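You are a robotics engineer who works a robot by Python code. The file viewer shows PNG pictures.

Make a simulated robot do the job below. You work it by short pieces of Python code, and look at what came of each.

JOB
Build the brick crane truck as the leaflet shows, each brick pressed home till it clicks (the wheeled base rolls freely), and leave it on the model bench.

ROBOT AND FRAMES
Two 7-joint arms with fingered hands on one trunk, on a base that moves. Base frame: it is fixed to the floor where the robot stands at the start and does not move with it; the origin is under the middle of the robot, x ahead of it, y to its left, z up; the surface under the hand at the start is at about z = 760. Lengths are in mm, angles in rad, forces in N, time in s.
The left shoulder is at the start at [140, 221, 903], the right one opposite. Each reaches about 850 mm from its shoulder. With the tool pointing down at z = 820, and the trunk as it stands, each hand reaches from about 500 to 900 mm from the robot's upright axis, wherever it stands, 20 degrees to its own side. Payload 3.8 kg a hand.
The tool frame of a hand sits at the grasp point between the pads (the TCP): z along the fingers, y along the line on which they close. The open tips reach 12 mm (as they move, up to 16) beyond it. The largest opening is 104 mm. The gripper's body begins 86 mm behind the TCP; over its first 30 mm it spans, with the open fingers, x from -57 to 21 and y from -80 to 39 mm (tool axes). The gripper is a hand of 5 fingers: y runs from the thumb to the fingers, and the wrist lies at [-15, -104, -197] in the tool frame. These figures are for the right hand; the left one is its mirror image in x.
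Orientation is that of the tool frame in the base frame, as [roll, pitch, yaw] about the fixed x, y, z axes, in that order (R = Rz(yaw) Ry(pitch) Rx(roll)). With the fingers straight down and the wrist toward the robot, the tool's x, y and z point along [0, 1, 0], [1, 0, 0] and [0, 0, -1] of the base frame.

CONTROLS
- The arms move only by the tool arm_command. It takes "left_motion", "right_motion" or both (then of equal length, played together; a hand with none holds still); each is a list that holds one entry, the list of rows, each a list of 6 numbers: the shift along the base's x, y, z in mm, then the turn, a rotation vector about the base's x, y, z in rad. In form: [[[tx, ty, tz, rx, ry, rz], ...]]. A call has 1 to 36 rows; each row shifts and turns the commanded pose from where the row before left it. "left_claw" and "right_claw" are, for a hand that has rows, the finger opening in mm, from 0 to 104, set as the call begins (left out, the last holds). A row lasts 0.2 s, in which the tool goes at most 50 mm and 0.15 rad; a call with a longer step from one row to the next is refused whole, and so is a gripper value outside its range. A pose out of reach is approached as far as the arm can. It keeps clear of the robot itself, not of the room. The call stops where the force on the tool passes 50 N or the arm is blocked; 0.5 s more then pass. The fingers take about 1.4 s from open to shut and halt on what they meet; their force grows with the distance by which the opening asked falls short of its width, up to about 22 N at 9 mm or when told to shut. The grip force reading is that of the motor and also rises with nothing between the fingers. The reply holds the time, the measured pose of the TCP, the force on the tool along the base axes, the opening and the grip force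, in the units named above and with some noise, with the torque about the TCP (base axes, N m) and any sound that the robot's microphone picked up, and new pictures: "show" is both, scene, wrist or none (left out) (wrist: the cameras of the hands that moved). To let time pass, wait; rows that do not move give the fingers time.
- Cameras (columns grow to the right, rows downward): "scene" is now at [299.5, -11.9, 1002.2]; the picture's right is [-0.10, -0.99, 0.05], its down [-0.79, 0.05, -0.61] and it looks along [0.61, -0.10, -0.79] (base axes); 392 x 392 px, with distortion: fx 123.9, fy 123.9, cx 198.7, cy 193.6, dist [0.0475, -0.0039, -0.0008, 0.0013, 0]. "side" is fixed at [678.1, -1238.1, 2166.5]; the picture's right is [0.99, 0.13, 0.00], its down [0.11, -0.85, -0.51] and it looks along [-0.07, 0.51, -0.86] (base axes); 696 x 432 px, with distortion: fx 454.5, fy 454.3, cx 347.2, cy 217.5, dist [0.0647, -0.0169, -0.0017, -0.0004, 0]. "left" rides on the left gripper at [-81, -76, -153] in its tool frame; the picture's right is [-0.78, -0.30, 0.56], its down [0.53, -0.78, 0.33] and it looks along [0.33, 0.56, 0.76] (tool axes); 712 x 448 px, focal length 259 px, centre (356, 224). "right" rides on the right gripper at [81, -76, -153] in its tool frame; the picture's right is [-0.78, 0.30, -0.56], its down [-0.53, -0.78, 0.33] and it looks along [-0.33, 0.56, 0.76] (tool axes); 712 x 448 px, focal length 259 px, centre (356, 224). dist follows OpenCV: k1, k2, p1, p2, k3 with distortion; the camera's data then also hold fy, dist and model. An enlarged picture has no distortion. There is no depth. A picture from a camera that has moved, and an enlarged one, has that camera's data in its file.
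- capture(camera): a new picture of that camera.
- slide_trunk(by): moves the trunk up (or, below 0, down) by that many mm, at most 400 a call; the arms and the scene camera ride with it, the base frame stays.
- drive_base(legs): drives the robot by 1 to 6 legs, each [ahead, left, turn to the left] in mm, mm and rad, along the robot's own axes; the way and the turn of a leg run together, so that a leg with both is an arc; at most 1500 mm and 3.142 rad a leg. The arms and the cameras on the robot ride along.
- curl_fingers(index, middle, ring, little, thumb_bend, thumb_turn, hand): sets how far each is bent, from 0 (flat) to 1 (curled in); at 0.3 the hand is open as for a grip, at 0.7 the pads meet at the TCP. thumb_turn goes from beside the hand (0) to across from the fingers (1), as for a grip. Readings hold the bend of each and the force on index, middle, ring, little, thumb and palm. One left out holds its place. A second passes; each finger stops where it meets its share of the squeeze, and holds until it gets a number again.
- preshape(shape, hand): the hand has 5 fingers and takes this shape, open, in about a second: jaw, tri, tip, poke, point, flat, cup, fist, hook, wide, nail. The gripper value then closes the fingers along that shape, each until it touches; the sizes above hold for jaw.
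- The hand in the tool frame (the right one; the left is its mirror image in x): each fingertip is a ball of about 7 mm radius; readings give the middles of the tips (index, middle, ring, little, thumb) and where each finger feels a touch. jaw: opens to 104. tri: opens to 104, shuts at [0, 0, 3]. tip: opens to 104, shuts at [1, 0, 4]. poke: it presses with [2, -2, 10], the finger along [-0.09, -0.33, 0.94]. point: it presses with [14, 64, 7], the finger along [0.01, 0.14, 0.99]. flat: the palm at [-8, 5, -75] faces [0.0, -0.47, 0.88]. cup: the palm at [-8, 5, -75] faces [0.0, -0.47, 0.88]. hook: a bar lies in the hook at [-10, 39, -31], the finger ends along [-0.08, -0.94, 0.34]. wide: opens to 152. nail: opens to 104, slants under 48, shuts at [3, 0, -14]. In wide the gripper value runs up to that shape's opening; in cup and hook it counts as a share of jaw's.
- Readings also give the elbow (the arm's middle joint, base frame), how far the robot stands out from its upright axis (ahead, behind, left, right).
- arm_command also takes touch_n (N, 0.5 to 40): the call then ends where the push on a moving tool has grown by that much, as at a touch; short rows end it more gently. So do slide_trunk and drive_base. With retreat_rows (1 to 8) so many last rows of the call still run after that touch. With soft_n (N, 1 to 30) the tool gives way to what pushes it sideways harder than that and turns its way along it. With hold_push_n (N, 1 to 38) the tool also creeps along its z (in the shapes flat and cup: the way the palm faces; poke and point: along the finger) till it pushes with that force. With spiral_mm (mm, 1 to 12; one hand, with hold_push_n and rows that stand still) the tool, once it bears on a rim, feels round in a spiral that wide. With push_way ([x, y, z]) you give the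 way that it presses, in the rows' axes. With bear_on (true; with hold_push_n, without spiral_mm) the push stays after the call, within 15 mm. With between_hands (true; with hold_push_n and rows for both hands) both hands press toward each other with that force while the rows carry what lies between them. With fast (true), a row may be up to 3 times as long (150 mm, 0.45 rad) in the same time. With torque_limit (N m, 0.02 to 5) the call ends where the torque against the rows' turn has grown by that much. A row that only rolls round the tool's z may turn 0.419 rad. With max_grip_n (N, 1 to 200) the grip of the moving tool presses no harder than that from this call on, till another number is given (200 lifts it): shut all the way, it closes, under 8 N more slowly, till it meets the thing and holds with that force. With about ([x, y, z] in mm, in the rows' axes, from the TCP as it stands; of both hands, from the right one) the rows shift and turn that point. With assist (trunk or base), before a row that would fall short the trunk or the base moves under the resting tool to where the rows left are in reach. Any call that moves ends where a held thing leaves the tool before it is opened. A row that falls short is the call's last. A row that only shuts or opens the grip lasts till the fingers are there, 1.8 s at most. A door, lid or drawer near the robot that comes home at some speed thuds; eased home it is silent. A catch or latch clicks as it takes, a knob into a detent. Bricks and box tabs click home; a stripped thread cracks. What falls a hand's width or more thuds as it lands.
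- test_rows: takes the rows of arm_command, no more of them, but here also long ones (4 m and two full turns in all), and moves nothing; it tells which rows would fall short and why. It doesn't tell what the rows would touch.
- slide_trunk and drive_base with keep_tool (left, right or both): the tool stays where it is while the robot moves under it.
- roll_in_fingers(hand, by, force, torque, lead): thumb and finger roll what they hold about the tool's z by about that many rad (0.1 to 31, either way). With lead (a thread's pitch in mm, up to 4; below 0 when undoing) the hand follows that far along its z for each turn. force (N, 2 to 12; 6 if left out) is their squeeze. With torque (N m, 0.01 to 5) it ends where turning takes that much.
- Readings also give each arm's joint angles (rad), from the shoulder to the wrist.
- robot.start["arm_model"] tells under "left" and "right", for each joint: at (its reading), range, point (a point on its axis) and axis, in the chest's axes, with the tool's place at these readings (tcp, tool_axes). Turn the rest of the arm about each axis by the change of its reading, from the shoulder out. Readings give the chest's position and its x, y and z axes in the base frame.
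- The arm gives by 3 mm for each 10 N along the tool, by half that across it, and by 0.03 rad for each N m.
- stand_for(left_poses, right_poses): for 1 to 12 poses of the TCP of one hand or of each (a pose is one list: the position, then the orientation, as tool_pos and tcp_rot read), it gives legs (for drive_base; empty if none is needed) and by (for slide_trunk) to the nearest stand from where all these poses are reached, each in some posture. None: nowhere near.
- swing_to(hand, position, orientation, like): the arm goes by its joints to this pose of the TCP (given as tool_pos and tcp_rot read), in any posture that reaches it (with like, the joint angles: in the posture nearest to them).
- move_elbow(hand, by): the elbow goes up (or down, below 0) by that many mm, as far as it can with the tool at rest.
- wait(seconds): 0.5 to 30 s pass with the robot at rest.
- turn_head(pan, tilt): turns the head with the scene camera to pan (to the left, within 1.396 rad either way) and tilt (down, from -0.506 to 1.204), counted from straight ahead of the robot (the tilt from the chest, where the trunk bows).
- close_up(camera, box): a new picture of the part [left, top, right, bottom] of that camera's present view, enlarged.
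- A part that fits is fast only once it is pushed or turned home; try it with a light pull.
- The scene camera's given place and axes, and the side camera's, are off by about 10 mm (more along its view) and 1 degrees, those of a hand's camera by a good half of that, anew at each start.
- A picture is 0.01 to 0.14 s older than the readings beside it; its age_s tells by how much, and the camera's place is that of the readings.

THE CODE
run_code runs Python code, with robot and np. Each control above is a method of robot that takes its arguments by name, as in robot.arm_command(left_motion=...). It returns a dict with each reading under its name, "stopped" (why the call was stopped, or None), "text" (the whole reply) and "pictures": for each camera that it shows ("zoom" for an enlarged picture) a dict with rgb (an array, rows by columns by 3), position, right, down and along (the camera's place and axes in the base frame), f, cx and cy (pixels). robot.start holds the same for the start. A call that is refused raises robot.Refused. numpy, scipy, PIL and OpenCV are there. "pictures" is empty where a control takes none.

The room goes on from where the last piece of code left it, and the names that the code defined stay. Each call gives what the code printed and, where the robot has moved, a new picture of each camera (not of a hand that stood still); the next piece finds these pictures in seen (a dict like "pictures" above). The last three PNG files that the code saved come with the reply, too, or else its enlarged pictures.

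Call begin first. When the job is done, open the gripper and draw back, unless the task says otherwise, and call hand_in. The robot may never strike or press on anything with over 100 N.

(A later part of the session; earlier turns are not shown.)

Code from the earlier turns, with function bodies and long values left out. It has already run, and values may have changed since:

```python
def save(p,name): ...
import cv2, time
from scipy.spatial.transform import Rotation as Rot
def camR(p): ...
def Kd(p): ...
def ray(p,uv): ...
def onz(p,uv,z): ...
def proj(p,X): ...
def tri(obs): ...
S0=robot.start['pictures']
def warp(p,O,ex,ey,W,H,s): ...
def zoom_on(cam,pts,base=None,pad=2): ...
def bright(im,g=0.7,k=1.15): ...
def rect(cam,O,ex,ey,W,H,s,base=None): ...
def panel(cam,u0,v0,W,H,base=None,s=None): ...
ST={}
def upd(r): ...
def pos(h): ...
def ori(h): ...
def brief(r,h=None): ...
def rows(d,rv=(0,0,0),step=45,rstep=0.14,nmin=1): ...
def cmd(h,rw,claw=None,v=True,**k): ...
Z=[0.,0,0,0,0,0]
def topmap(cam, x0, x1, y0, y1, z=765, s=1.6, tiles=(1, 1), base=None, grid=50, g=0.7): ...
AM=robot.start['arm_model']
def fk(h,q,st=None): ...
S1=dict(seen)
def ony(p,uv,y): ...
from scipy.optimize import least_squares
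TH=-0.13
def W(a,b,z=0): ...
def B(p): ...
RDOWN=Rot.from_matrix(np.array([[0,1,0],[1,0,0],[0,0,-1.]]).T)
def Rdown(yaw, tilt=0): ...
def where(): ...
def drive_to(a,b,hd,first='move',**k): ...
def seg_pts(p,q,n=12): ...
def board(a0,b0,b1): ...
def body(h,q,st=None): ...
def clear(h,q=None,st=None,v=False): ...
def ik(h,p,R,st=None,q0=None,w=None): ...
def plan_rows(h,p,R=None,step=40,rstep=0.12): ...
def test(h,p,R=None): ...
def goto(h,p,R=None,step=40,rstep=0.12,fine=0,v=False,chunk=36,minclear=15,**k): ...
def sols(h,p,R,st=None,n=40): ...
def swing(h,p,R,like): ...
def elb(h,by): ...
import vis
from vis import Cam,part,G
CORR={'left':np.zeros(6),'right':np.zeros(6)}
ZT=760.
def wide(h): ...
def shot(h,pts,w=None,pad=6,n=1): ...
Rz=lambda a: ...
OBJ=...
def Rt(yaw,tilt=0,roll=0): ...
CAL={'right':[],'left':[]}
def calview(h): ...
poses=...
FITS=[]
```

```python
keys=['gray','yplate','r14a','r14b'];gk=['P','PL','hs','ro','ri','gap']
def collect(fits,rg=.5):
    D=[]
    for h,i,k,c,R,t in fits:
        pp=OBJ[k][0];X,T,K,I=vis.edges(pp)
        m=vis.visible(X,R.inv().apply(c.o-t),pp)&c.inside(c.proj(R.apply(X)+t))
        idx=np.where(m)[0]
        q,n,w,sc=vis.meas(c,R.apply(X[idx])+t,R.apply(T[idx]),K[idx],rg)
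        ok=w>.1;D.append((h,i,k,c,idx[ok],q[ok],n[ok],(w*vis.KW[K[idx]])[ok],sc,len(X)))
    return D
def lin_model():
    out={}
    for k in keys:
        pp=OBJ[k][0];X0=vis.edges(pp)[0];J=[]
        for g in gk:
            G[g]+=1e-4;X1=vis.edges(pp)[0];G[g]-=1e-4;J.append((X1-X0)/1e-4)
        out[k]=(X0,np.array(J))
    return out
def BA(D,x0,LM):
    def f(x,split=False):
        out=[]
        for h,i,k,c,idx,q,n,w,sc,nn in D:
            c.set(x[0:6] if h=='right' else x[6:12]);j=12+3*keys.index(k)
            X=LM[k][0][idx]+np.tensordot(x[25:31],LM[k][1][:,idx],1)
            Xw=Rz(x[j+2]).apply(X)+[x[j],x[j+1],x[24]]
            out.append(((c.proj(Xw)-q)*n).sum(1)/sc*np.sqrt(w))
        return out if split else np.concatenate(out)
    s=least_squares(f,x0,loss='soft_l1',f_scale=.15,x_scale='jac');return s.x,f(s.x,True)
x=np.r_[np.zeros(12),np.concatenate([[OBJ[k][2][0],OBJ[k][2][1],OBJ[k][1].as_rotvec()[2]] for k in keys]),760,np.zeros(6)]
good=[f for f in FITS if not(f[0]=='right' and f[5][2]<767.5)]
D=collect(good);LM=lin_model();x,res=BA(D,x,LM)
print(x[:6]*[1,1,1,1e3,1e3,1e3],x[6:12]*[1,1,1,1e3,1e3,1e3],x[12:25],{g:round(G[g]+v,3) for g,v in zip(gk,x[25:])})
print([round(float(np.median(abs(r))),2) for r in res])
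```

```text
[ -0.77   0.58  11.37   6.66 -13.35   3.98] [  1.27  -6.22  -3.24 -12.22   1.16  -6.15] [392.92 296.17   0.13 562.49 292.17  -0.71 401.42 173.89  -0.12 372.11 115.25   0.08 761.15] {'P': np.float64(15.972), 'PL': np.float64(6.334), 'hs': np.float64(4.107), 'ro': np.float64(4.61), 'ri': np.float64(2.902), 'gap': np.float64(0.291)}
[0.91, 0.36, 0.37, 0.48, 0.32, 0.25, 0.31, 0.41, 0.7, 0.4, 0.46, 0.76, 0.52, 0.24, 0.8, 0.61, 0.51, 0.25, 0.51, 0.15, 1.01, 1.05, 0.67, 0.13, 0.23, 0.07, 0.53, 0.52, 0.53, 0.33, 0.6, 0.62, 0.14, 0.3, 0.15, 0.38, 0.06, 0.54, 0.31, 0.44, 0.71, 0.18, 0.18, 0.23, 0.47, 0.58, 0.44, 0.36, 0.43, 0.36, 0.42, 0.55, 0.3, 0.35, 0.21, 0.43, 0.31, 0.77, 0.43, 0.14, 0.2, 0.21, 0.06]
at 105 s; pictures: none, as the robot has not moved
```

```python
def adopt(x):
    CORR['right']=x[:6].copy();CORR['left']=x[6:12].copy()
    global ZT;ZT=x[24]
    for n_,k in enumerate(keys): OBJ[k]=(OBJ[k][0],Rz(x[14+3*n_]),np.array([x[12+3*n_],x[13+3*n_],x[24]]))
    for g,v in zip(gk,x[25:]):G[g]+=v
    x[25:]=0
adopt(x)
def refit(v=True):
    F=[]
    for h in CAL:
        for i,d in enumerate(CAL[h]):
            s=''
            for k in keys:
                c=d.get(k)
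                if c is None: continue
                c.set(CORR[h]);pp,R,t0=OBJ[k]
                R,t,sc=vis.coarse(c,pp,R,t0,rxy=4,ryaw=.03)
                R,t,info,sd=vis.fit([c],pp,R,t,sig=(20,20,3,.01,.01,1),rngs=(1.2,.8,.6,.5))
                if info and info[0][1]>.55: F.append([h,i,k,c,R,t]);s+=' %s %s %s|'%(k,np.round(t-t0,1),info[0][1])
            if v:print(h,i,s)
    return F
FITS=refit()
f=FITS[4];save(vis.draw(f[3],[(OBJ[f[2]][0],f[4],f[5])]),'a.png')
f=FITS[-2];save(vis.draw(f[3],[(OBJ[f[2]][0],f[4],f[5])]),'b.png')
```

```text
right 0  gray [0.6 0.  2.5] 1.0| yplate [0.5 0.4 1.9] 0.86| r14b [1.  0.3 0.6] 0.98|
right 1  gray [-0.5  0.3  0.2] 0.94| yplate [-0.5  0.4 -0.2] 0.9| r14b [-0.4  0.5 -1.3] 0.91|
right 2  yplate [-0.2 -1.1 -0.3] 0.91|
right 3  gray [0.3 0.4 1.6] 0.92| yplate [ 0.4  0.6 -0.2] 0.9| r14a [0.4 0.3 0.6] 0.99|
right 4  gray [-0.1 -0.8  1.1] 0.91| yplate [ 0.2 -0.6 -1. ] 0.92| r14a [-0.1 -0.7  0.8] 0.98|
right 5  gray [-0.2  0.8  0.1] 0.91| yplate [-0.3  0.2 -0.9] 0.92| r14a [-0.8  0.5 -1.3] 0.98| r14b [-0.8  1.2 -1.2] 0.71|
right 6  gray [0.5 0.6 0. ] 0.99| yplate [ 0.4  0.3 -0.3] 0.9| r14a [ 0.1  0.3 -1.6] 0.81|
right 7  gray [-0.7 -0.4  0.1] 0.88| yplate [-0.8 -0.2 -0.2] 0.88| r14a [-0.6 -0.5 -1.5] 0.95|
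right 8  gray [-0.8 -1.1  0.2] 0.87| yplate [-0.7 -0.9  0.8] 0.91|
right 9  yplate [-1.   0.   0.8] 0.98|
right 10  yplate [-0.8 -0.   1.1] 0.92| r14a [-0.5 -0.7  0. ] 0.87| r14b [-0.2  0.  -0.1] 0.97|
right 11  gray [ 0.5 -0.8  2.3] 1.0| yplate [ 0.5 -0.9  1. ] 0.88| r14a [ 0.5 -1.3  0.5] 0.92| r14b [ 0.5 -0.7  0.4] 0.96|
right 12  gray [-0.1  0.1  1.6] 0.99| yplate [-0.1  0.1  0.9] 0.85| r14a [ 0.  -0.3 -0.6] 0.97|
left 0  gray [-0.2  0.6  1.6] 0.99| yplate [-0.2  0.8  0.4] 0.98| r14a [-0.3  0.8  0.6] 0.99|
left 1  gray [-0.1  0.6  0. ] 0.95| yplate [ 0.1  0.7 -1.1] 0.95| r14a [-0.2  0.7 -0.3] 0.99|
left 2  yplate [-0.5 -0.1  0.4] 0.98|
left 3  gray [-0.2 -0.3  0.9] 0.95| yplate [-0.2 -0.2  0.3] 0.92| r14a [-0.3 -0.4  0.2] 0.98| r14b [-0.1 -0.1 -0.1] 0.99|
left 4  gray [0.7 0.1 0.1] 0.99| yplate [ 0.7 -0.  -0.2] 0.93| r14a [ 0.7 -0.6 -1.3] 0.96| r14b [ 0.7 -0.  -1.3] 0.97|
left 5  gray [-0.2  0.1  0.6] 0.98| yplate [-0.2 -0.  -0.2] 0.94| r14a [-0.4  0.1 -0.1] 1.0| r14b [-0.4  0.5 -0.3] 0.93|
left 6  gray [ 0.8 -0.5  0.8] 0.99| yplate [ 0.7 -0.2 -0.4] 0.96| r14a [ 0.8 -0.3  0. ] 1.0| r14b [ 0.9 -0.1 -0.2] 0.99|
left 7  gray [-0.1 -0.5  0.9] 0.98| yplate [-0.1 -0.8 -0.5] 0.92| r14a [-0.5 -0.7 -0. ] 1.0| r14b [-0.6 -0.3  0. ] 0.99|
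left 8  gray [0.3 0.1 1. ] 0.86| yplate [0.  0.2 0.3] 0.89| r14a [0.2 0.3 0.4] 0.95|
left 9  yplate [-0.3  0.1 -0.5] 0.96|
left 10  gray [-0.1 -1.3  0.4] 0.9| yplate [-0.  -0.8 -0.4] 0.95|
left 11  gray [ 0.  -0.2  1.4] 0.93| yplate [ 0.1 -0.1  0.4] 0.96| r14a [-0.  -0.1  0.6] 0.96| r14b [0.1 0.1 0.3] 1.0|
at 105 s; pictures: a.png, b.png
```

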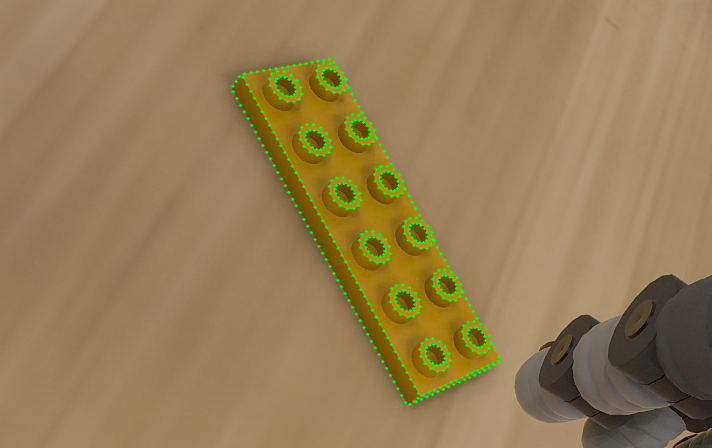

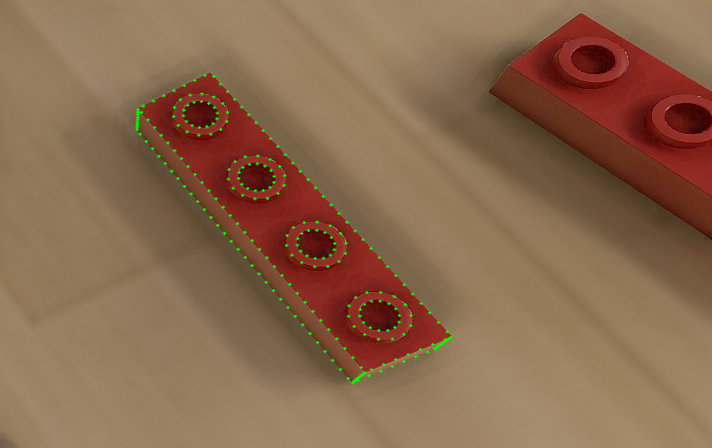

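```python
def BA2(D,x,LM,its=6):
    P=sorted({(d[0],d[1]) for d in D});x=np.r_[x,np.zeros(6*len(P))];N=len(x)
    pri=np.zeros(N);pri[31:]=np.tile([1/.6**2]*3+[1/.0015**2]*3,len(P))
    def res(d,x):
        h,i,k,c,idx,q,n,w,sc,nn=d;c.set(x[0:6] if h=='right' else x[6:12]);j=12+3*keys.index(k);e=x[31+6*P.index((h,i)):][:6]
        X=LM[k][0][idx]+np.tensordot(x[25:31],LM[k][1][:,idx],1)
        Xw=Rz(x[j+2]).apply(X)+[x[j],x[j+1],x[24]];p=CAL[h][i]['pos']
        Xw=Rot.from_rotvec(e[3:]).apply(Xw-p)+p+e[:3]
        return ((c.proj(Xw)-q)*n).sum(1)/sc
    for it in range(its):
        H=np.diag(pri+1e-9);g=-pri*x;med=[]
        for d in D:
            h,i,k=d[:3];o=0 if h=='right' else 6;j=12+3*keys.index(k);e=31+6*P.index((h,i))
            ids=list(range(o,o+6))+[j,j+1,j+2]+list(range(24,31))+list(range(e,e+6));r=res(d,x);J=[]
            for a in ids:
                y=x.copy();y[a]+=1e-5;J.append((res(d,y)-r)/1e-5)
            J=np.array(J).T;s=[2,1,.4,.2,.15,.15][it];w=d[7]/(1+(r/s)**2)/.3**2
            H[np.ix_(ids,ids)]+=J.T@(J*w[:,None]);g[ids]-=J.T@(w*r);med.append(np.median(abs(r)))
        x=x+np.linalg.solve(H,g)
    return x,np.sqrt(np.diag(np.linalg.inv(H))),med
for rep in range(2):
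    D=collect(FITS);LM=lin_model();xx,sd,med=BA2(D,x,LM);x=xx[:31].copy()
    print(x[:6]*[1,1,1,1e3,1e3,1e3],x[6:12]*[1,1,1,1e3,1e3,1e3],x[12:25],{g:round(float(G[g]+v),3) for g,v in zip(gk,x[25:])},'med',np.median(med),max(med))
    print('sd',sd[:12]*np.tile([1,1,1,1e3,1e3,1e3],2),sd[24:31]); print('nuis',xx[31:].reshape(-1,6).std(0)*[1,1,1,1e3,1e3,1e3])
    adopt(x);FITS=refit(False)
```

```text
[-4.56  0.67 10.47  6.56 -2.03  3.15] [ 1.77 -4.42 -3.72 -6.97  0.1  -5.82] [392.51 296.51   0.13 562.31 292.09  -0.71 400.64 174.04  -0.13 371.2  115.77   0.07 760.84] {'P': 15.993, 'PL': 6.231, 'hs': 4.273, 'ro': 4.621, 'ri': 2.907, 'gap': 0.271} med 0.04561515620262085 0.09630199404341973
sd [0.44 0.4  0.65 0.95 0.73 1.24 0.45 0.4  0.67 0.95 0.67 1.28] [0.78 0.05 0.02 0.02 0.01 0.01 0.  ]
nuis [0.47 0.55 0.45 0.54 0.62 0.69]
[-4.56  0.68 10.48  6.6  -2.03  3.19] [ 1.78 -4.41 -3.72 -6.93  0.07 -5.81] [392.51 296.52   0.13 562.32 292.1   -0.71 400.64 174.05  -0.13 371.2  115.78   0.07 760.84] {'P': 15.993, 'PL': 6.23, 'hs': 4.274, 'ro': 4.62, 'ri': 2.907, 'gap': 0.269} med 0.04498120563721694 0.09563574361275445
sd [0.44 0.4  0.64 0.95 0.73 1.24 0.45 0.4  0.67 0.95 0.67 1.28] [0.78 0.05 0.02 0.02 0.01 0.01 0.  ]
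nuis [0.47 0.55 0.45 0.56 0.62 0.69]
at 105 s; pictures: none, as the robot has not moved
```

```python
G['P']=16.0
goto('left',W(400,680,1050),Rdown(0),v=True)
elb('left',-120)
elb('right',100)
goto('right',W(430,260,980),Rdown(0),v=True)
elb('right',-150)
for sh in ('tri','tip','nail','poke'):
    r=upd(robot.preshape(shape=sh,hand='right'));print(sh,r['right_opening'],r['right_fingertips'],r['right_bend'])
    if sh=='poke':break
    for o in (80,64,45,32,16,0):
        r=cmd('right',[Z],claw=o,v=False);print('  ',o,r['right_opening'],r['right_fingertips'])
        if o==32: 
            c=shot('right',ori('right').apply([[-40,-40,-30],[40,40,20],[40,-40,20],[-40,40,-30]])+pos('right'));save(bright(c.rgb),sh+'.png')
```

```text
left at [ 399.49  679.42 1048.3 ] err 1.87 0.0053 clear 339 q [1.763, 1.379, -1.504, 2.229, 1.19, -1.269, 0.908]
None [0.703, 1.079, -0.333, 2.229, 0.967, -1.606, 0.726] [  82.46  893.53 1094.2 ] 342
None [1.494, 1.885, -1.356, 2.323, 1.326, -1.004, 0.539] [ -82.61  -90.17 1212.7 ] 139
right at [430.76 261.35 978.3 ] err 2.30 0.0041 clear 239 q [1.499, 1.021, -1.44, 2.138, 0.906, -1.333, 1.176]
None [0.738, 0.703, -0.593, 2.136, 0.574, -1.674, 0.798] [ 138.41   20.52 1023.2 ] 239
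tri 102.0 [[9.0, 58.2, 3.6], [-8.9, 58.7, 3.7], [-25.2, -7.2, -50.0], [-37.7, -9.0, -56.0], [0.6, -59.0, 1.6]] [0.31, 0.3, 0.92, 0.92, 0.3, 0.97]
   80 80.2 [[9.1, 46.7, 4.2], [-8.4, 47.5, 4.0], [-25.6, -7.3, -56.4], [-36.7, -8.8, -60.9], [0.5, -48.7, 3.4]]
   64 64.1 [[9.2, 39.1, 3.7], [-9.4, 39.1, 3.9], [-25.6, -7.0, -54.8], [-36.3, -7.8, -62.4], [-0.4, -39.4, 3.6]]
   45 44.3 [[8.7, 28.7, 4.4], [-8.2, 28.8, 4.0], [-25.1, -6.3, -55.9], [-36.3, -7.8, -62.4], [0.5, -30.4, 2.3]]
   32 30.6 [[9.6, 23.4, 3.7], [-8.8, 21.0, 4.1], [-25.1, -6.3, -55.9], [-37.4, -8.2, -62.3], [0.0, -22.8, 2.9]]
   16 15.4 [[7.7, 13.6, 2.9], [-8.7, 13.7, 3.6], [-25.1, -6.3, -55.9], [-35.9, -8.0, -61.7], [0.5, -11.9, 2.1]]
   0 0.0 [[9.3, 3.9, 3.8], [-9.4, 2.2, 3.1], [-25.1, -6.7, -56.9], [-36.0, -8.3, -63.1], [1.3, -2.5, 1.5]]
tip 95.7 [[1.4, 53.0, 4.1], [-8.8, -6.0, -44.9], [-25.1, -6.7, -56.9], [-36.0, -8.3, -63.1], [0.1, -53.7, 3.3]] [0.33, 0.92, 0.96, 0.97, 0.33, 0.98]
   80 79.0 [[-0.2, 46.9, 3.0], [-9.2, -4.1, -47.8], [-24.8, -7.1, -54.6], [-35.7, -8.1, -62.2], [0.2, -47.3, 2.7]]
   64 63.5 [[0.2, 39.2, 4.3], [-9.2, -4.1, -47.8], [-24.8, -7.1, -54.6], [-35.7, -8.1, -62.2], [0.1, -39.8, 3.1]]
   45 44.5 [[0.6, 30.1, 3.6], [-9.2, -4.1, -47.8], [-24.8, -7.1, -54.6], [-35.7, -8.1, -62.2], [-0.7, -30.9, 2.6]]
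   32 31.2 [[0.2, 21.9, 4.0], [-9.1, -3.7, -48.6], [-24.2, -7.7, -56.2], [-35.7, -8.1, -62.2], [-0.4, -23.8, 2.9]]
   16 15.3 [[-0.1, 14.8, 3.7], [-9.3, -4.6, -47.7], [-25.1, -7.2, -55.4], [-35.7, -8.1, -62.2], [-0.1, -16.0, 2.9]]
   0 0.0 [[1.4, 3.9, 3.7], [-8.7, -4.9, -48.5], [-25.5, -6.9, -56.1], [-35.7, -7.2, -63.5], [0.1, -6.6, 3.5]]
nail 94.2 [[0.1, 51.9, 4.0], [-8.4, -4.0, -47.3], [-25.5, -6.9, -56.1], [-36.1, -7.9, -62.1], [0.4, -52.1, 2.8]] [0.34, 0.93, 0.95, 0.97, 0.34, 0.98]
   80 78.9 [[0.4, 44.7, 5.0], [-9.2, -3.1, -48.3], [-25.5, -6.9, -56.1], [-36.1, -7.9, -62.1], [-0.3, -43.4, 2.7]]
   64 66.2 [[0.2, 34.1, 0.8], [-9.9, -2.4, -48.9], [-24.9, -7.0, -55.8], [-37.3, -7.7, -62.8], [-0.4, -33.6, -2.3]]
   45 44.3 [[1.1, 29.9, -13.8], [-9.0, -3.7, -47.1], [-25.1, -6.8, -55.9], [-36.2, -8.7, -62.4], [1.5, -30.2, -15.4]]
   32 31.3 [[1.7, 21.5, -14.5], [-8.8, -3.8, -47.4], [-25.1, -6.8, -55.9], [-36.2, -8.7, -62.4], [0.5, -23.6, -14.2]]
   16 16.2 [[3.0, 14.1, -14.6], [-8.8, -3.8, -47.4], [-24.8, -6.7, -55.6], [-36.2, -8.7, -62.4], [2.1, -15.8, -15.5]]
   0 0.0 [[4.2, 5.5, -13.6], [-8.7, -4.5, -47.0], [-24.8, -6.7, -55.6], [-36.6, -8.6, -60.8], [2.0, -6.5, -15.4]]
poke 0.0 [[1.5, 4.6, 4.0], [-9.0, -3.6, -40.4], [-25.8, -7.2, -50.9], [-37.9, -8.5, -56.9], [10.6, 1.3, -38.5]] [0.69, 0.9, 0.92, 0.93, 1.0, 0.95]
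at 142 s; pictures: scene, right, left, side, tri.png, tip.png, nail.png
```

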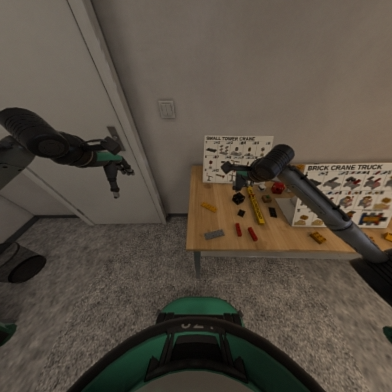

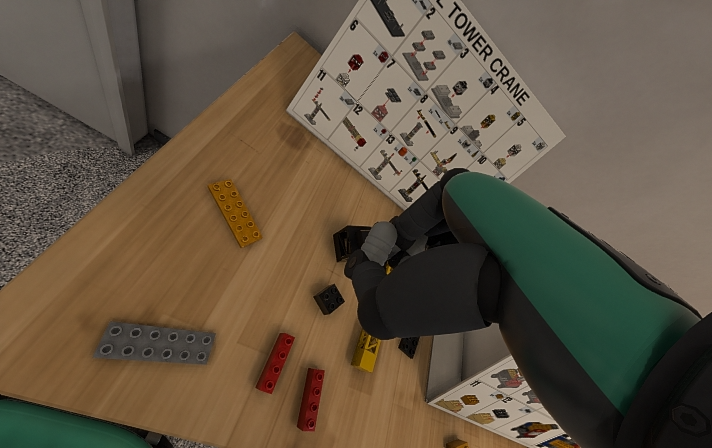

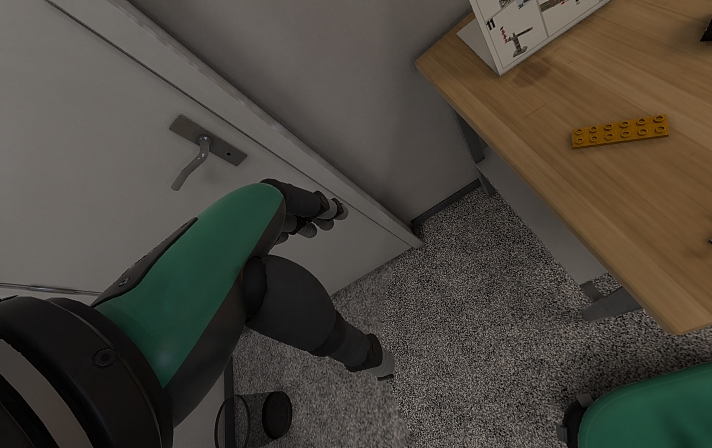

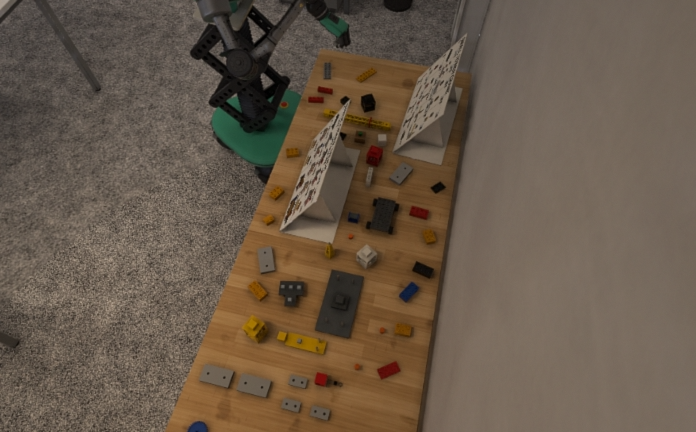

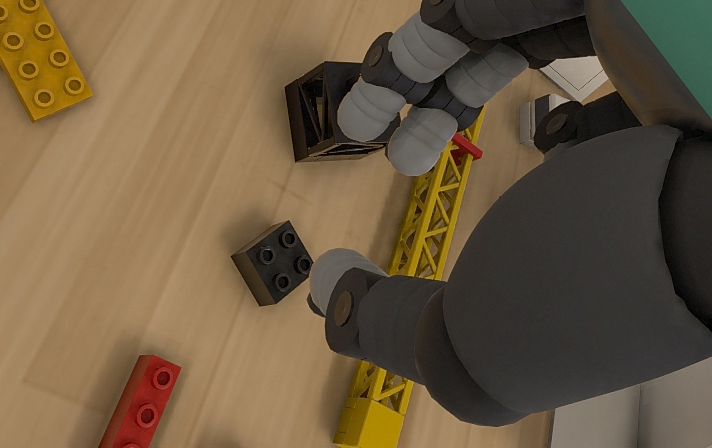

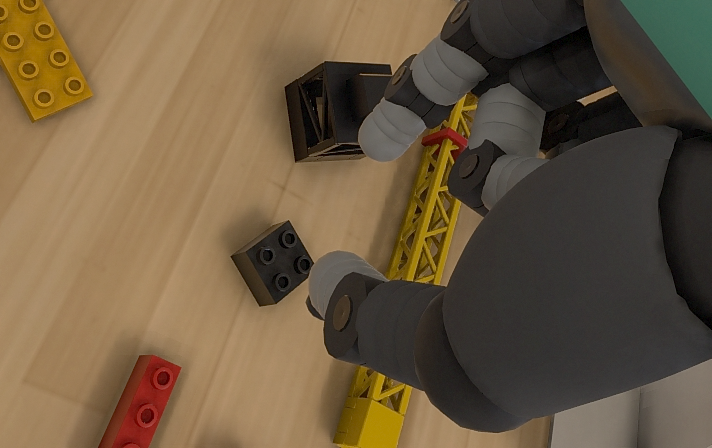

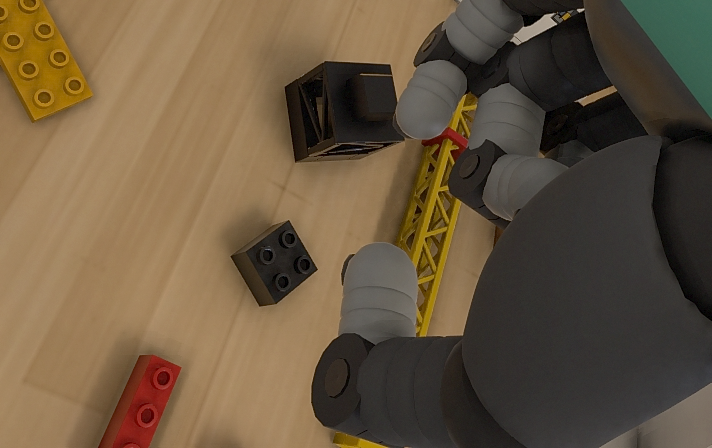

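```python
r=upd(robot.preshape(shape='tri',hand='right'))
TR=[(921.6,106.2,0.482)]
def note_trunk():
    x,y,t=ST['robot x, y, heading'];c=Rz(-t).apply(np.array(ST['chest position'])-[x,y,0]);TR.append((c[2],c[0],float(np.arcsin(-ST['chest axes'][0][2]))));TR.sort()
def trunk(by,**k):
    r=upd(robot.slide_trunk(by=float(by),**k));note_trunk();print('trunk',ST['chest position'][2],'stop:',r['stopped'],'clear',clear('left'),clear('right'));return r
note_trunk();trunk(170);print(TR)
def mkst(a,b,hd,z):
    T=np.array(TR);cx=np.interp(z,T[:,0],T[:,1]);pt=np.interp(z,T[:,0],T[:,2]);R=Rz(TH+hd)*Rot.from_euler('y',pt)
    return {'chest position':W(a,b)+Rz(TH+hd).apply([cx,0,z]),'chest axes':R.as_matrix().T}
def amax(hd,m=35):
    return 292-m-max(Rz(hd).apply([[x,y,0] for x in(190,-215) for y in(-160,160)])[:,0])
def evalstand(h,p,R,a,b,hd,z,seeds=None):
    st=mkst(a,b,hd,z);rg=np.array(AM[h]['range']);out=[]
    for q0 in seeds or ([0.8,0.6,-0.8,1.5,0.4,-1.2,0.9],[1.4,0.8,-1.6,1.3,0.9,-0.9,0.9],[1.8,0.7,-2.2,1.2,1.0,-0.7,0.9]):
        q,e=ik(h,p,R,st,q0=q0)
        if e<1.5: out.append((clear(h,q,st),round(float(min((q-rg[:,0]).min(),(rg[:,1]-q).min())),2),q.round(2).tolist()))
    return out
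for hd in (0,0.6,1.1):
  for z in (1200,1280):
    for db in (-150,0):
      a=amax(hd);b=-300+db+221*np.cos(hd)
      print(hd,z,int(a),int(b),evalstand('right',W(742,-300,785),Rt(0,0.2),a,b,hd,z))
```

```text
trunk 1369.9 stop: None clear 508 273
[(921.6, 106.2, 0.482), (np.float64(1198.3), np.float64(-0.9209813114805189), 0.09283328237685999), (np.float64(1369.9), np.float64(-27.98315914006203), 0.001300000366166945)]
0 1200 67 -229 [(-25, 0.3, [1.23, -0.07, -0.97, 0.33, 0.66, -0.94, 0.43]), (-23, 0.3, [1.31, -0.04, -1.46, 0.33, 1.12, -0.88, 0.5]), (-21, 0.3, [1.37, -0.05, -1.81, 0.33, 1.46, -0.82, 0.52])]
0 1200 67 -79 [(-27, 0.61, [1.08, 0.27, -0.76, 0.65, 0.66, -1.02, 0.23]), (-26, 0.61, [1.29, 0.37, -1.46, 0.65, 1.21, -0.86, 0.37]), (-19, 0.61, [1.42, 0.36, -1.84, 0.65, 1.54, -0.76, 0.4])]
0 1280 67 -229 []
0 1280 67 -79 []
0.6 1200 9 -267 [(-31, 0.85, [0.78, 0.76, -0.62, 1.09, 0.65, -1.15, 0.73]), (-10, 1.0, [1.27, 0.94, -1.57, 1.09, 1.11, -0.9, 0.97]), (9, 0.44, [1.59, 0.88, -2.13, 1.09, 1.38, -0.73, 1.05])]
0.6 1200 9 -117 [(-34, 0.95, [0.47, 0.99, -0.33, 1.17, 0.83, -1.06, 0.5]), (-6, 0.97, [1.23, 1.24, -1.6, 1.17, 1.29, -0.74, 0.72]), (5, 0.38, [1.63, 1.19, -2.18, 1.17, 1.48, -0.61, 0.75])]
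0.6 1280 9 -267 [(-20, 0.64, [0.82, 0.57, -0.68, 0.67, 0.62, -0.9, 0.63]), (0, 0.64, [1.09, 0.69, -1.51, 0.67, 1.17, -0.73, 0.82]), (9, 0.56, [1.27, 0.66, -2.01, 0.67, 1.52, -0.61, 0.86])]
0.6 1280 9 -117 [(-19, 0.77, [0.59, 0.85, -0.55, 0.81, 0.86, -0.83, 0.41]), (1, 0.77, [0.99, 1.0, -1.5, 0.81, 1.37, -0.61, 0.58]), (10, 0.58, [1.23, 0.97, -1.99, 0.81, 1.66, -0.49, 0.59])]
1.1 1200 28 -349 [(-32, 0.78, [-0.23, 0.96, 0.34, 1.53, 0.64, -1.23, 0.94]), (31, 0.81, [1.25, 1.59, -1.76, 1.53, 1.07, -0.81, 1.37]), (29, 0.32, [1.75, 1.6, -2.24, 1.53, 1.07, -0.82, 1.36])]
1.1 1200 28 -199 [(46, 0.66, [0.12, 1.9, -1.14, 1.57, 1.32, -0.27, 1.35]), (26, 0.65, [1.26, 1.89, -1.92, 1.57, 1.19, -0.56, 1.12]), (16, 0.43, [1.62, 1.95, -2.13, 1.57, 1.13, -0.68, 1.03])]
1.1 1280 28 -349 [(30, 1.24, [0.26, 1.31, -0.79, 1.27, 0.93, -0.77, 1.32]), (43, 0.78, [1.04, 1.37, -1.78, 1.27, 1.07, -0.63, 1.45]), (50, 0.21, [1.48, 1.31, -2.36, 1.27, 1.15, -0.54, 1.53])]
1.1 1280 28 -199 [(47, 0.95, [0.35, 1.61, -1.35, 1.33, 1.16, -0.32, 1.38]), (46, 0.56, [1.05, 1.62, -2.01, 1.33, 1.15, -0.34, 1.34]), (44, 0.09, [1.56, 1.64, -2.48, 1.33, 1.14, -0.37, 1.31])]
at 146 s; pictures: scene, right, left, side
```

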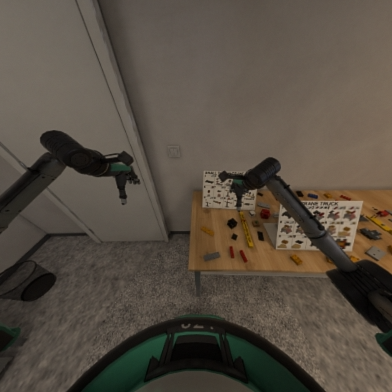

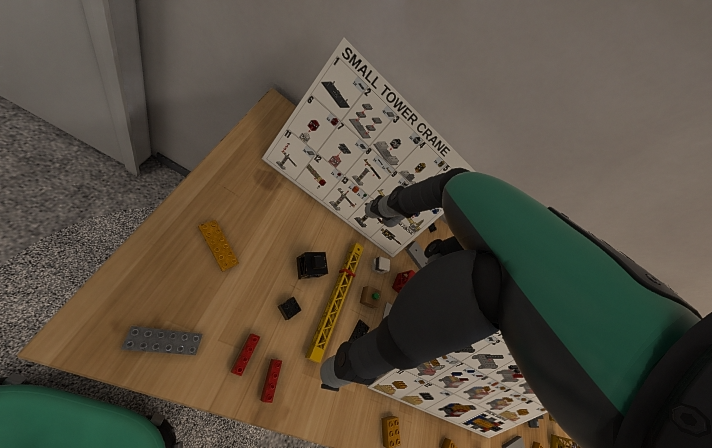

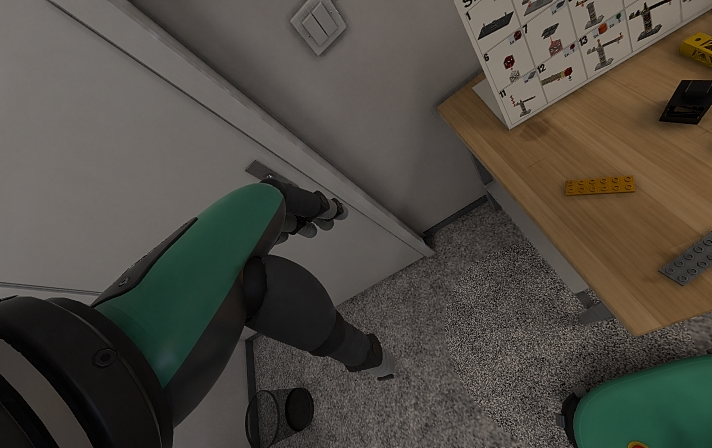

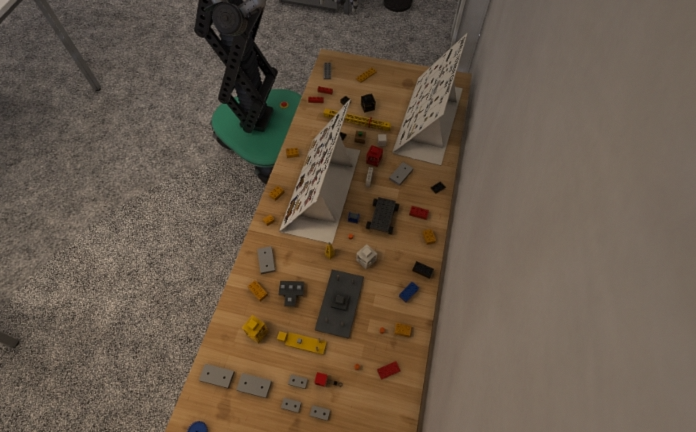

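```python
drive_to(-330,-300,0)
r=upd(robot.turn_head(pan=0,tilt=0.75))
r=robot.close_up(camera='scene',box=[60,130,392,330]);save(cv2.resize(bright(r['pictures']['zoom']['rgb']),None,fx=2,fy=2,interpolation=cv2.INTER_CUBIC),'a.png')
```

```text
drive -> [-326.1  -298.9     0.01] stop: None []
at 152 s; pictures: scene, right, left, side, a.png
```

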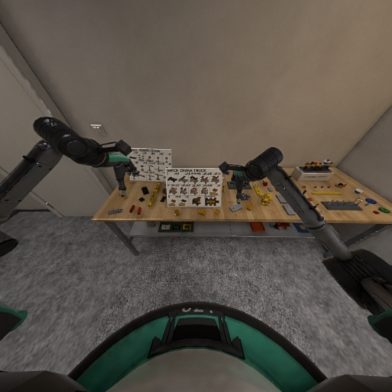

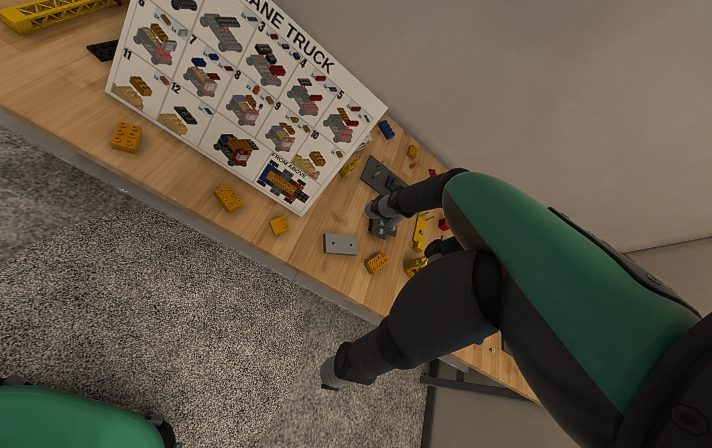

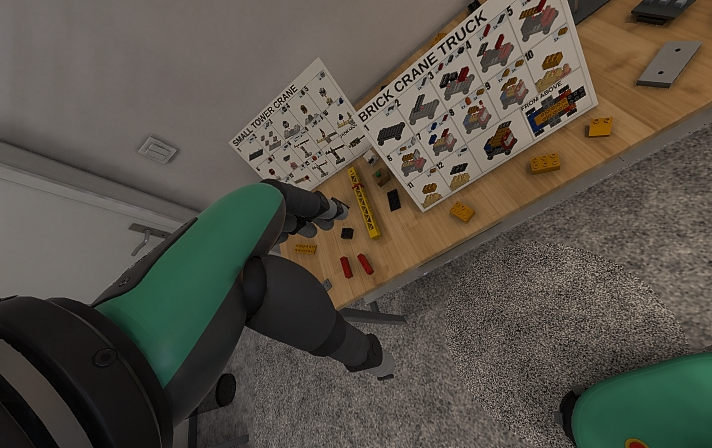

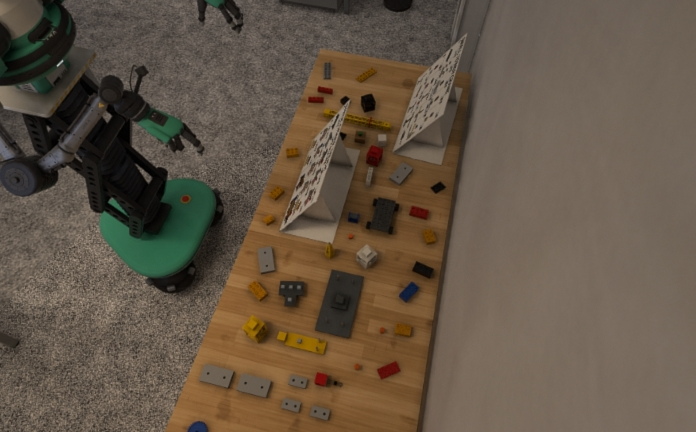

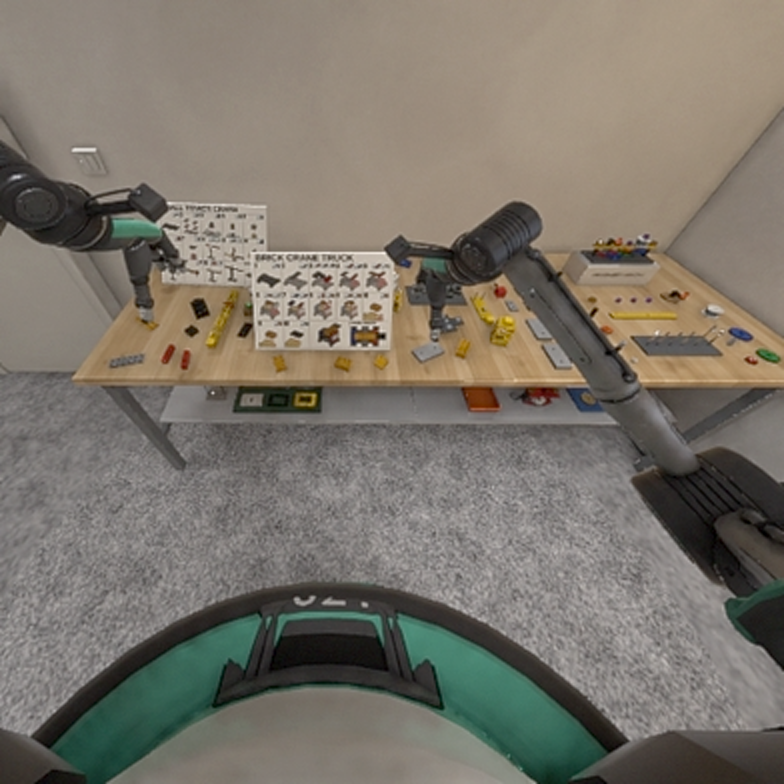

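```python
zz=r['pictures']['zoom']
v=ray(zz,[(80,210.5)])[0];o=np.array(zz['position']);vb=B(v);ob=B(o)
for b in (390,413,440): print('shelf corner',ob+vb*(b-ob[1])/vb[1])
print('leg foot',B(onz(zz,(90,234),0)))
sd=seen['side']
pts=[(224,205),(215,188),(185,179),(200,243),(175,275),(150,272),(100,228),(112,250)]
print('outline z=250',B(onz(sd,pts,250))[:,:2]-where()[:2]); print('wheels z=60',B(onz(sd,[(224,207),(172,291),(194,275),(218,225)],60))[:,:2]-where()[:2])
cl=Cam(seen['left'],CORR['left']);cr=Cam(seen['right'],CORR['right'])
def tri2(obs):
    A=np.zeros((3,3));b=np.zeros(3)
    for c,uv in obs:
        v=c.ray(uv)[0];M=np.eye(3)-np.outer(v,v);A+=M;b+=M@c.o
    X=np.linalg.solve(A,b);return X,[np.round(c.proj(X)-uv,1).tolist() for c,uv in obs]
c0l=Cam(S0['left'],CORR['left']);c1l=Cam(S1['left'],CORR['left']);c1r=Cam(S1['right'],CORR['right'])
for nm,o in dict(TL=[(c0l,(466,160)),(c1l,(500,239)),(c1r,(67,57)),(cl,(352,103))],TR=[(c1r,(309,243)),(cr,(388,108))],BL=[(cl,(422,212)),(cr,(105,91)),(c0l,(557,342))],BR=[(cl,(598,106)),(cr,(301,217))]).items():
    X,e=tri2(o);print(nm,B(X),e)
z=robot.close_up(camera='side',box=[0,60,260,300]);save(bright(z['pictures']['zoom']['rgb']),'a.png');zs=z['pictures']['zoom']
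```

```text
shelf corner [376.97 390.   363.14]
shelf corner [397.31 413.   325.21]
shelf corner [421.19 440.   280.69]
leg foot [339.63 420.15   0.  ]
outline z=250 [[ 259.12  170.62]
 [ 176.11  253.83]
 [   7.8   266.09]
 [ 233.26  -55.54]
 [ 193.3  -234.35]
 [  79.12 -248.83]
 [-252.41 -100.37]
 [-139.53 -191.37]]
wheels z=60 [[ 174.9   258.94]
 [ 121.2  -255.03]
 [ 187.68 -150.79]
 [ 188.15  145.85]]
TL [ 547.47  -48.42 1040.78] [[4.4, -11.2], [5.1, -0.8], [-0.8, -4.3], [-1.4, 7.1]]
TR [ 557.95 -461.85 1021.42] [[0.5, 0.4], [-0.5, -0.4]]
BL [399.99 -41.99 767.29] [[0.9, -0.3], [-0.2, -0.5], [-1.6, 0.4]]
BR [ 403.86 -461.84  759.03] [[-0.2, -0.4], [-0.3, 0.3]]
at 152 s; pictures: a.png
```

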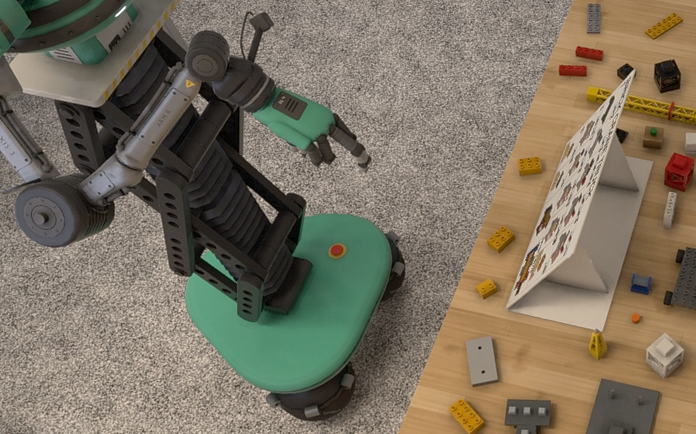

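```python
drive_to(-60,-300,1.1,first='turn')
drive_to(22,-300,1.1)
print(B(pos('right')),ST['stands out'])
goto('right',W(520,-120,1160),Rt(0.6,0.1),v=True)
goto('right',W(680,-280,1130),Rt(0.2,0.2),v=True)
print(clear('right',v=True))
```

```text
drive -> [ -61.58 -300.42    1.11] stop: None []
drive -> [  20.51 -299.57    1.1 ] stop: None []
[ 383.38   65.96 1148.9 ] [565.0, 355.0, 537.0, 439.0]
right at [ 521.86 -120.77 1158.5 ] err 2.51 0.0052 clear 112 q [0.052, 0.869, 0.206, 2.276, 0.653, -1.834, 0.798]
right at [ 681.85 -280.78 1131.9 ] err 2.76 0.0046 clear 125 q [-0.208, 0.808, 0.761, 1.913, 0.625, -1.777, 0.552]
{'upper': 155, 'elbow': 130, 'fore': 161, 'wrist': 263, 'palm': 186, 'cam': 243, 'fing': 125}
at 163 s; pictures: scene, right, left, side
```

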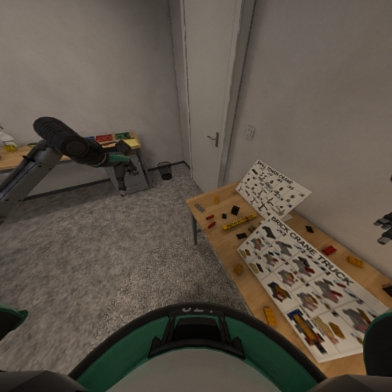

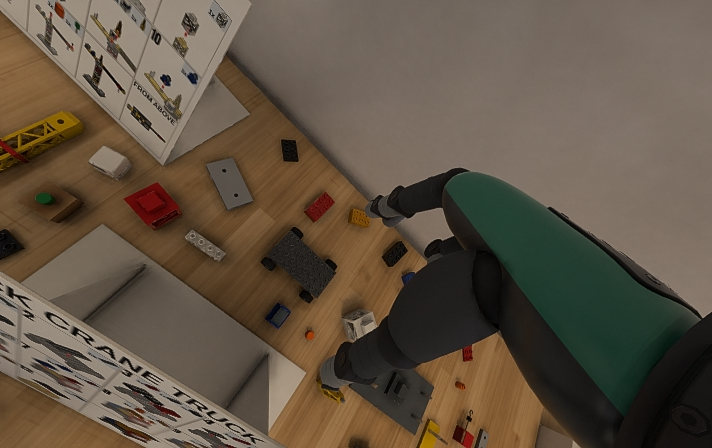

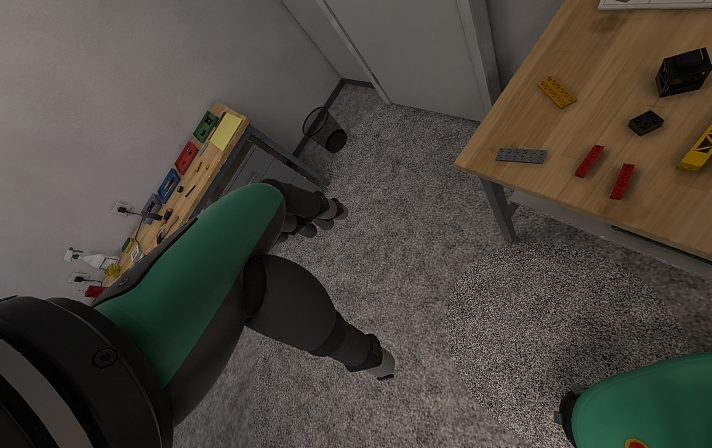

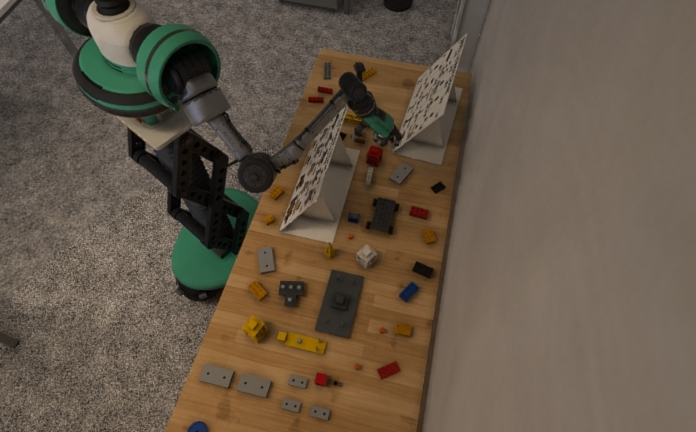

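```python
goto('right',W(730,-300,1020),Rt(0.1,0.2),v=True)
elb('right',120)
print(clear('right',v=True))
cmd('right',[Z]*2,v=False)
def WB(a,b,z=None): return W(a,b,ZT if z is None else z)
def locate(h,pp,R,t,w=None,rxy=14,ryaw=.2,zs=.001,pad=14,n=1,caps=(),occ=None,rxyv=None):
    c=shot(h,R.apply(vis.corners(pp))+t,w,pad=pad,n=n)
    R,t,sc=vis.coarse(c,pp,R,t,rxy=rxy,ryaw=ryaw,caps=caps,occ=occ)
    R,t,info,sd=vis.fit([c],pp,R,t,sig=(20,20,zs,1e-5,1e-5,1),caps=caps,occ=occ)
    return R,t,c,sc,info
def yawB(R): return float((R.as_euler('ZYX')[0]-TH+np.pi)%(2*np.pi)-np.pi)
def tile(ims,cols=2,s=.7):
    ims=[cv2.resize(i,None,fx=s,fy=s,interpolation=cv2.INTER_AREA) if s!=1 else i for i in ims]
    while len(ims)%cols: ims.append(np.zeros_like(ims[0]))
    return np.vstack([np.hstack(ims[i:i+cols]) for i in range(0,len(ims),cols)])
w=wide('right')
DECK=part(8,4,0);DECK['noedge']=True
R,t,c,sc,info=locate('right',[DECK],Rz(TH+np.pi/2),WB(742,-305,787),w,rxy=20,zs=20,pad=25);print(B(t),yawB(R),sc,info)
OBJ['base']=([DECK],R,t)
save(vis.draw(c,[OBJ['base']]),'a.png')
save(bright(warp({'rgb':w.rgb,'position':w.o,'right':w.R[0],'down':w.R[1],'along':w.R[2],'f':w.f,'cx':w.c[0],'cy':w.c[1]},W(1000,0,775),W(0,-1),W(-1,0),700,450,1.5)[0]),'b.png')
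```

```text
right at [ 728.82 -298.34 1019.3 ] err 2.15 0.0065 clear 115 q [-0.216, 0.747, 0.648, 1.628, 0.515, -1.47, 0.548]
None [-0.808, 1.19, 0.679, 1.632, 0.942, -1.141, 0.923] [ 450.09 -559.98 1291.8 ] 114
{'upper': 241, 'elbow': 216, 'fore': 184, 'wrist': 174, 'palm': 153, 'cam': 165, 'fing': 114}
[ 740.52 -317.39  792.28] 1.5576780052838375 0.58 [(896, 0.98)]
at 166 s; pictures: scene, right, side, a.png, b.png
```

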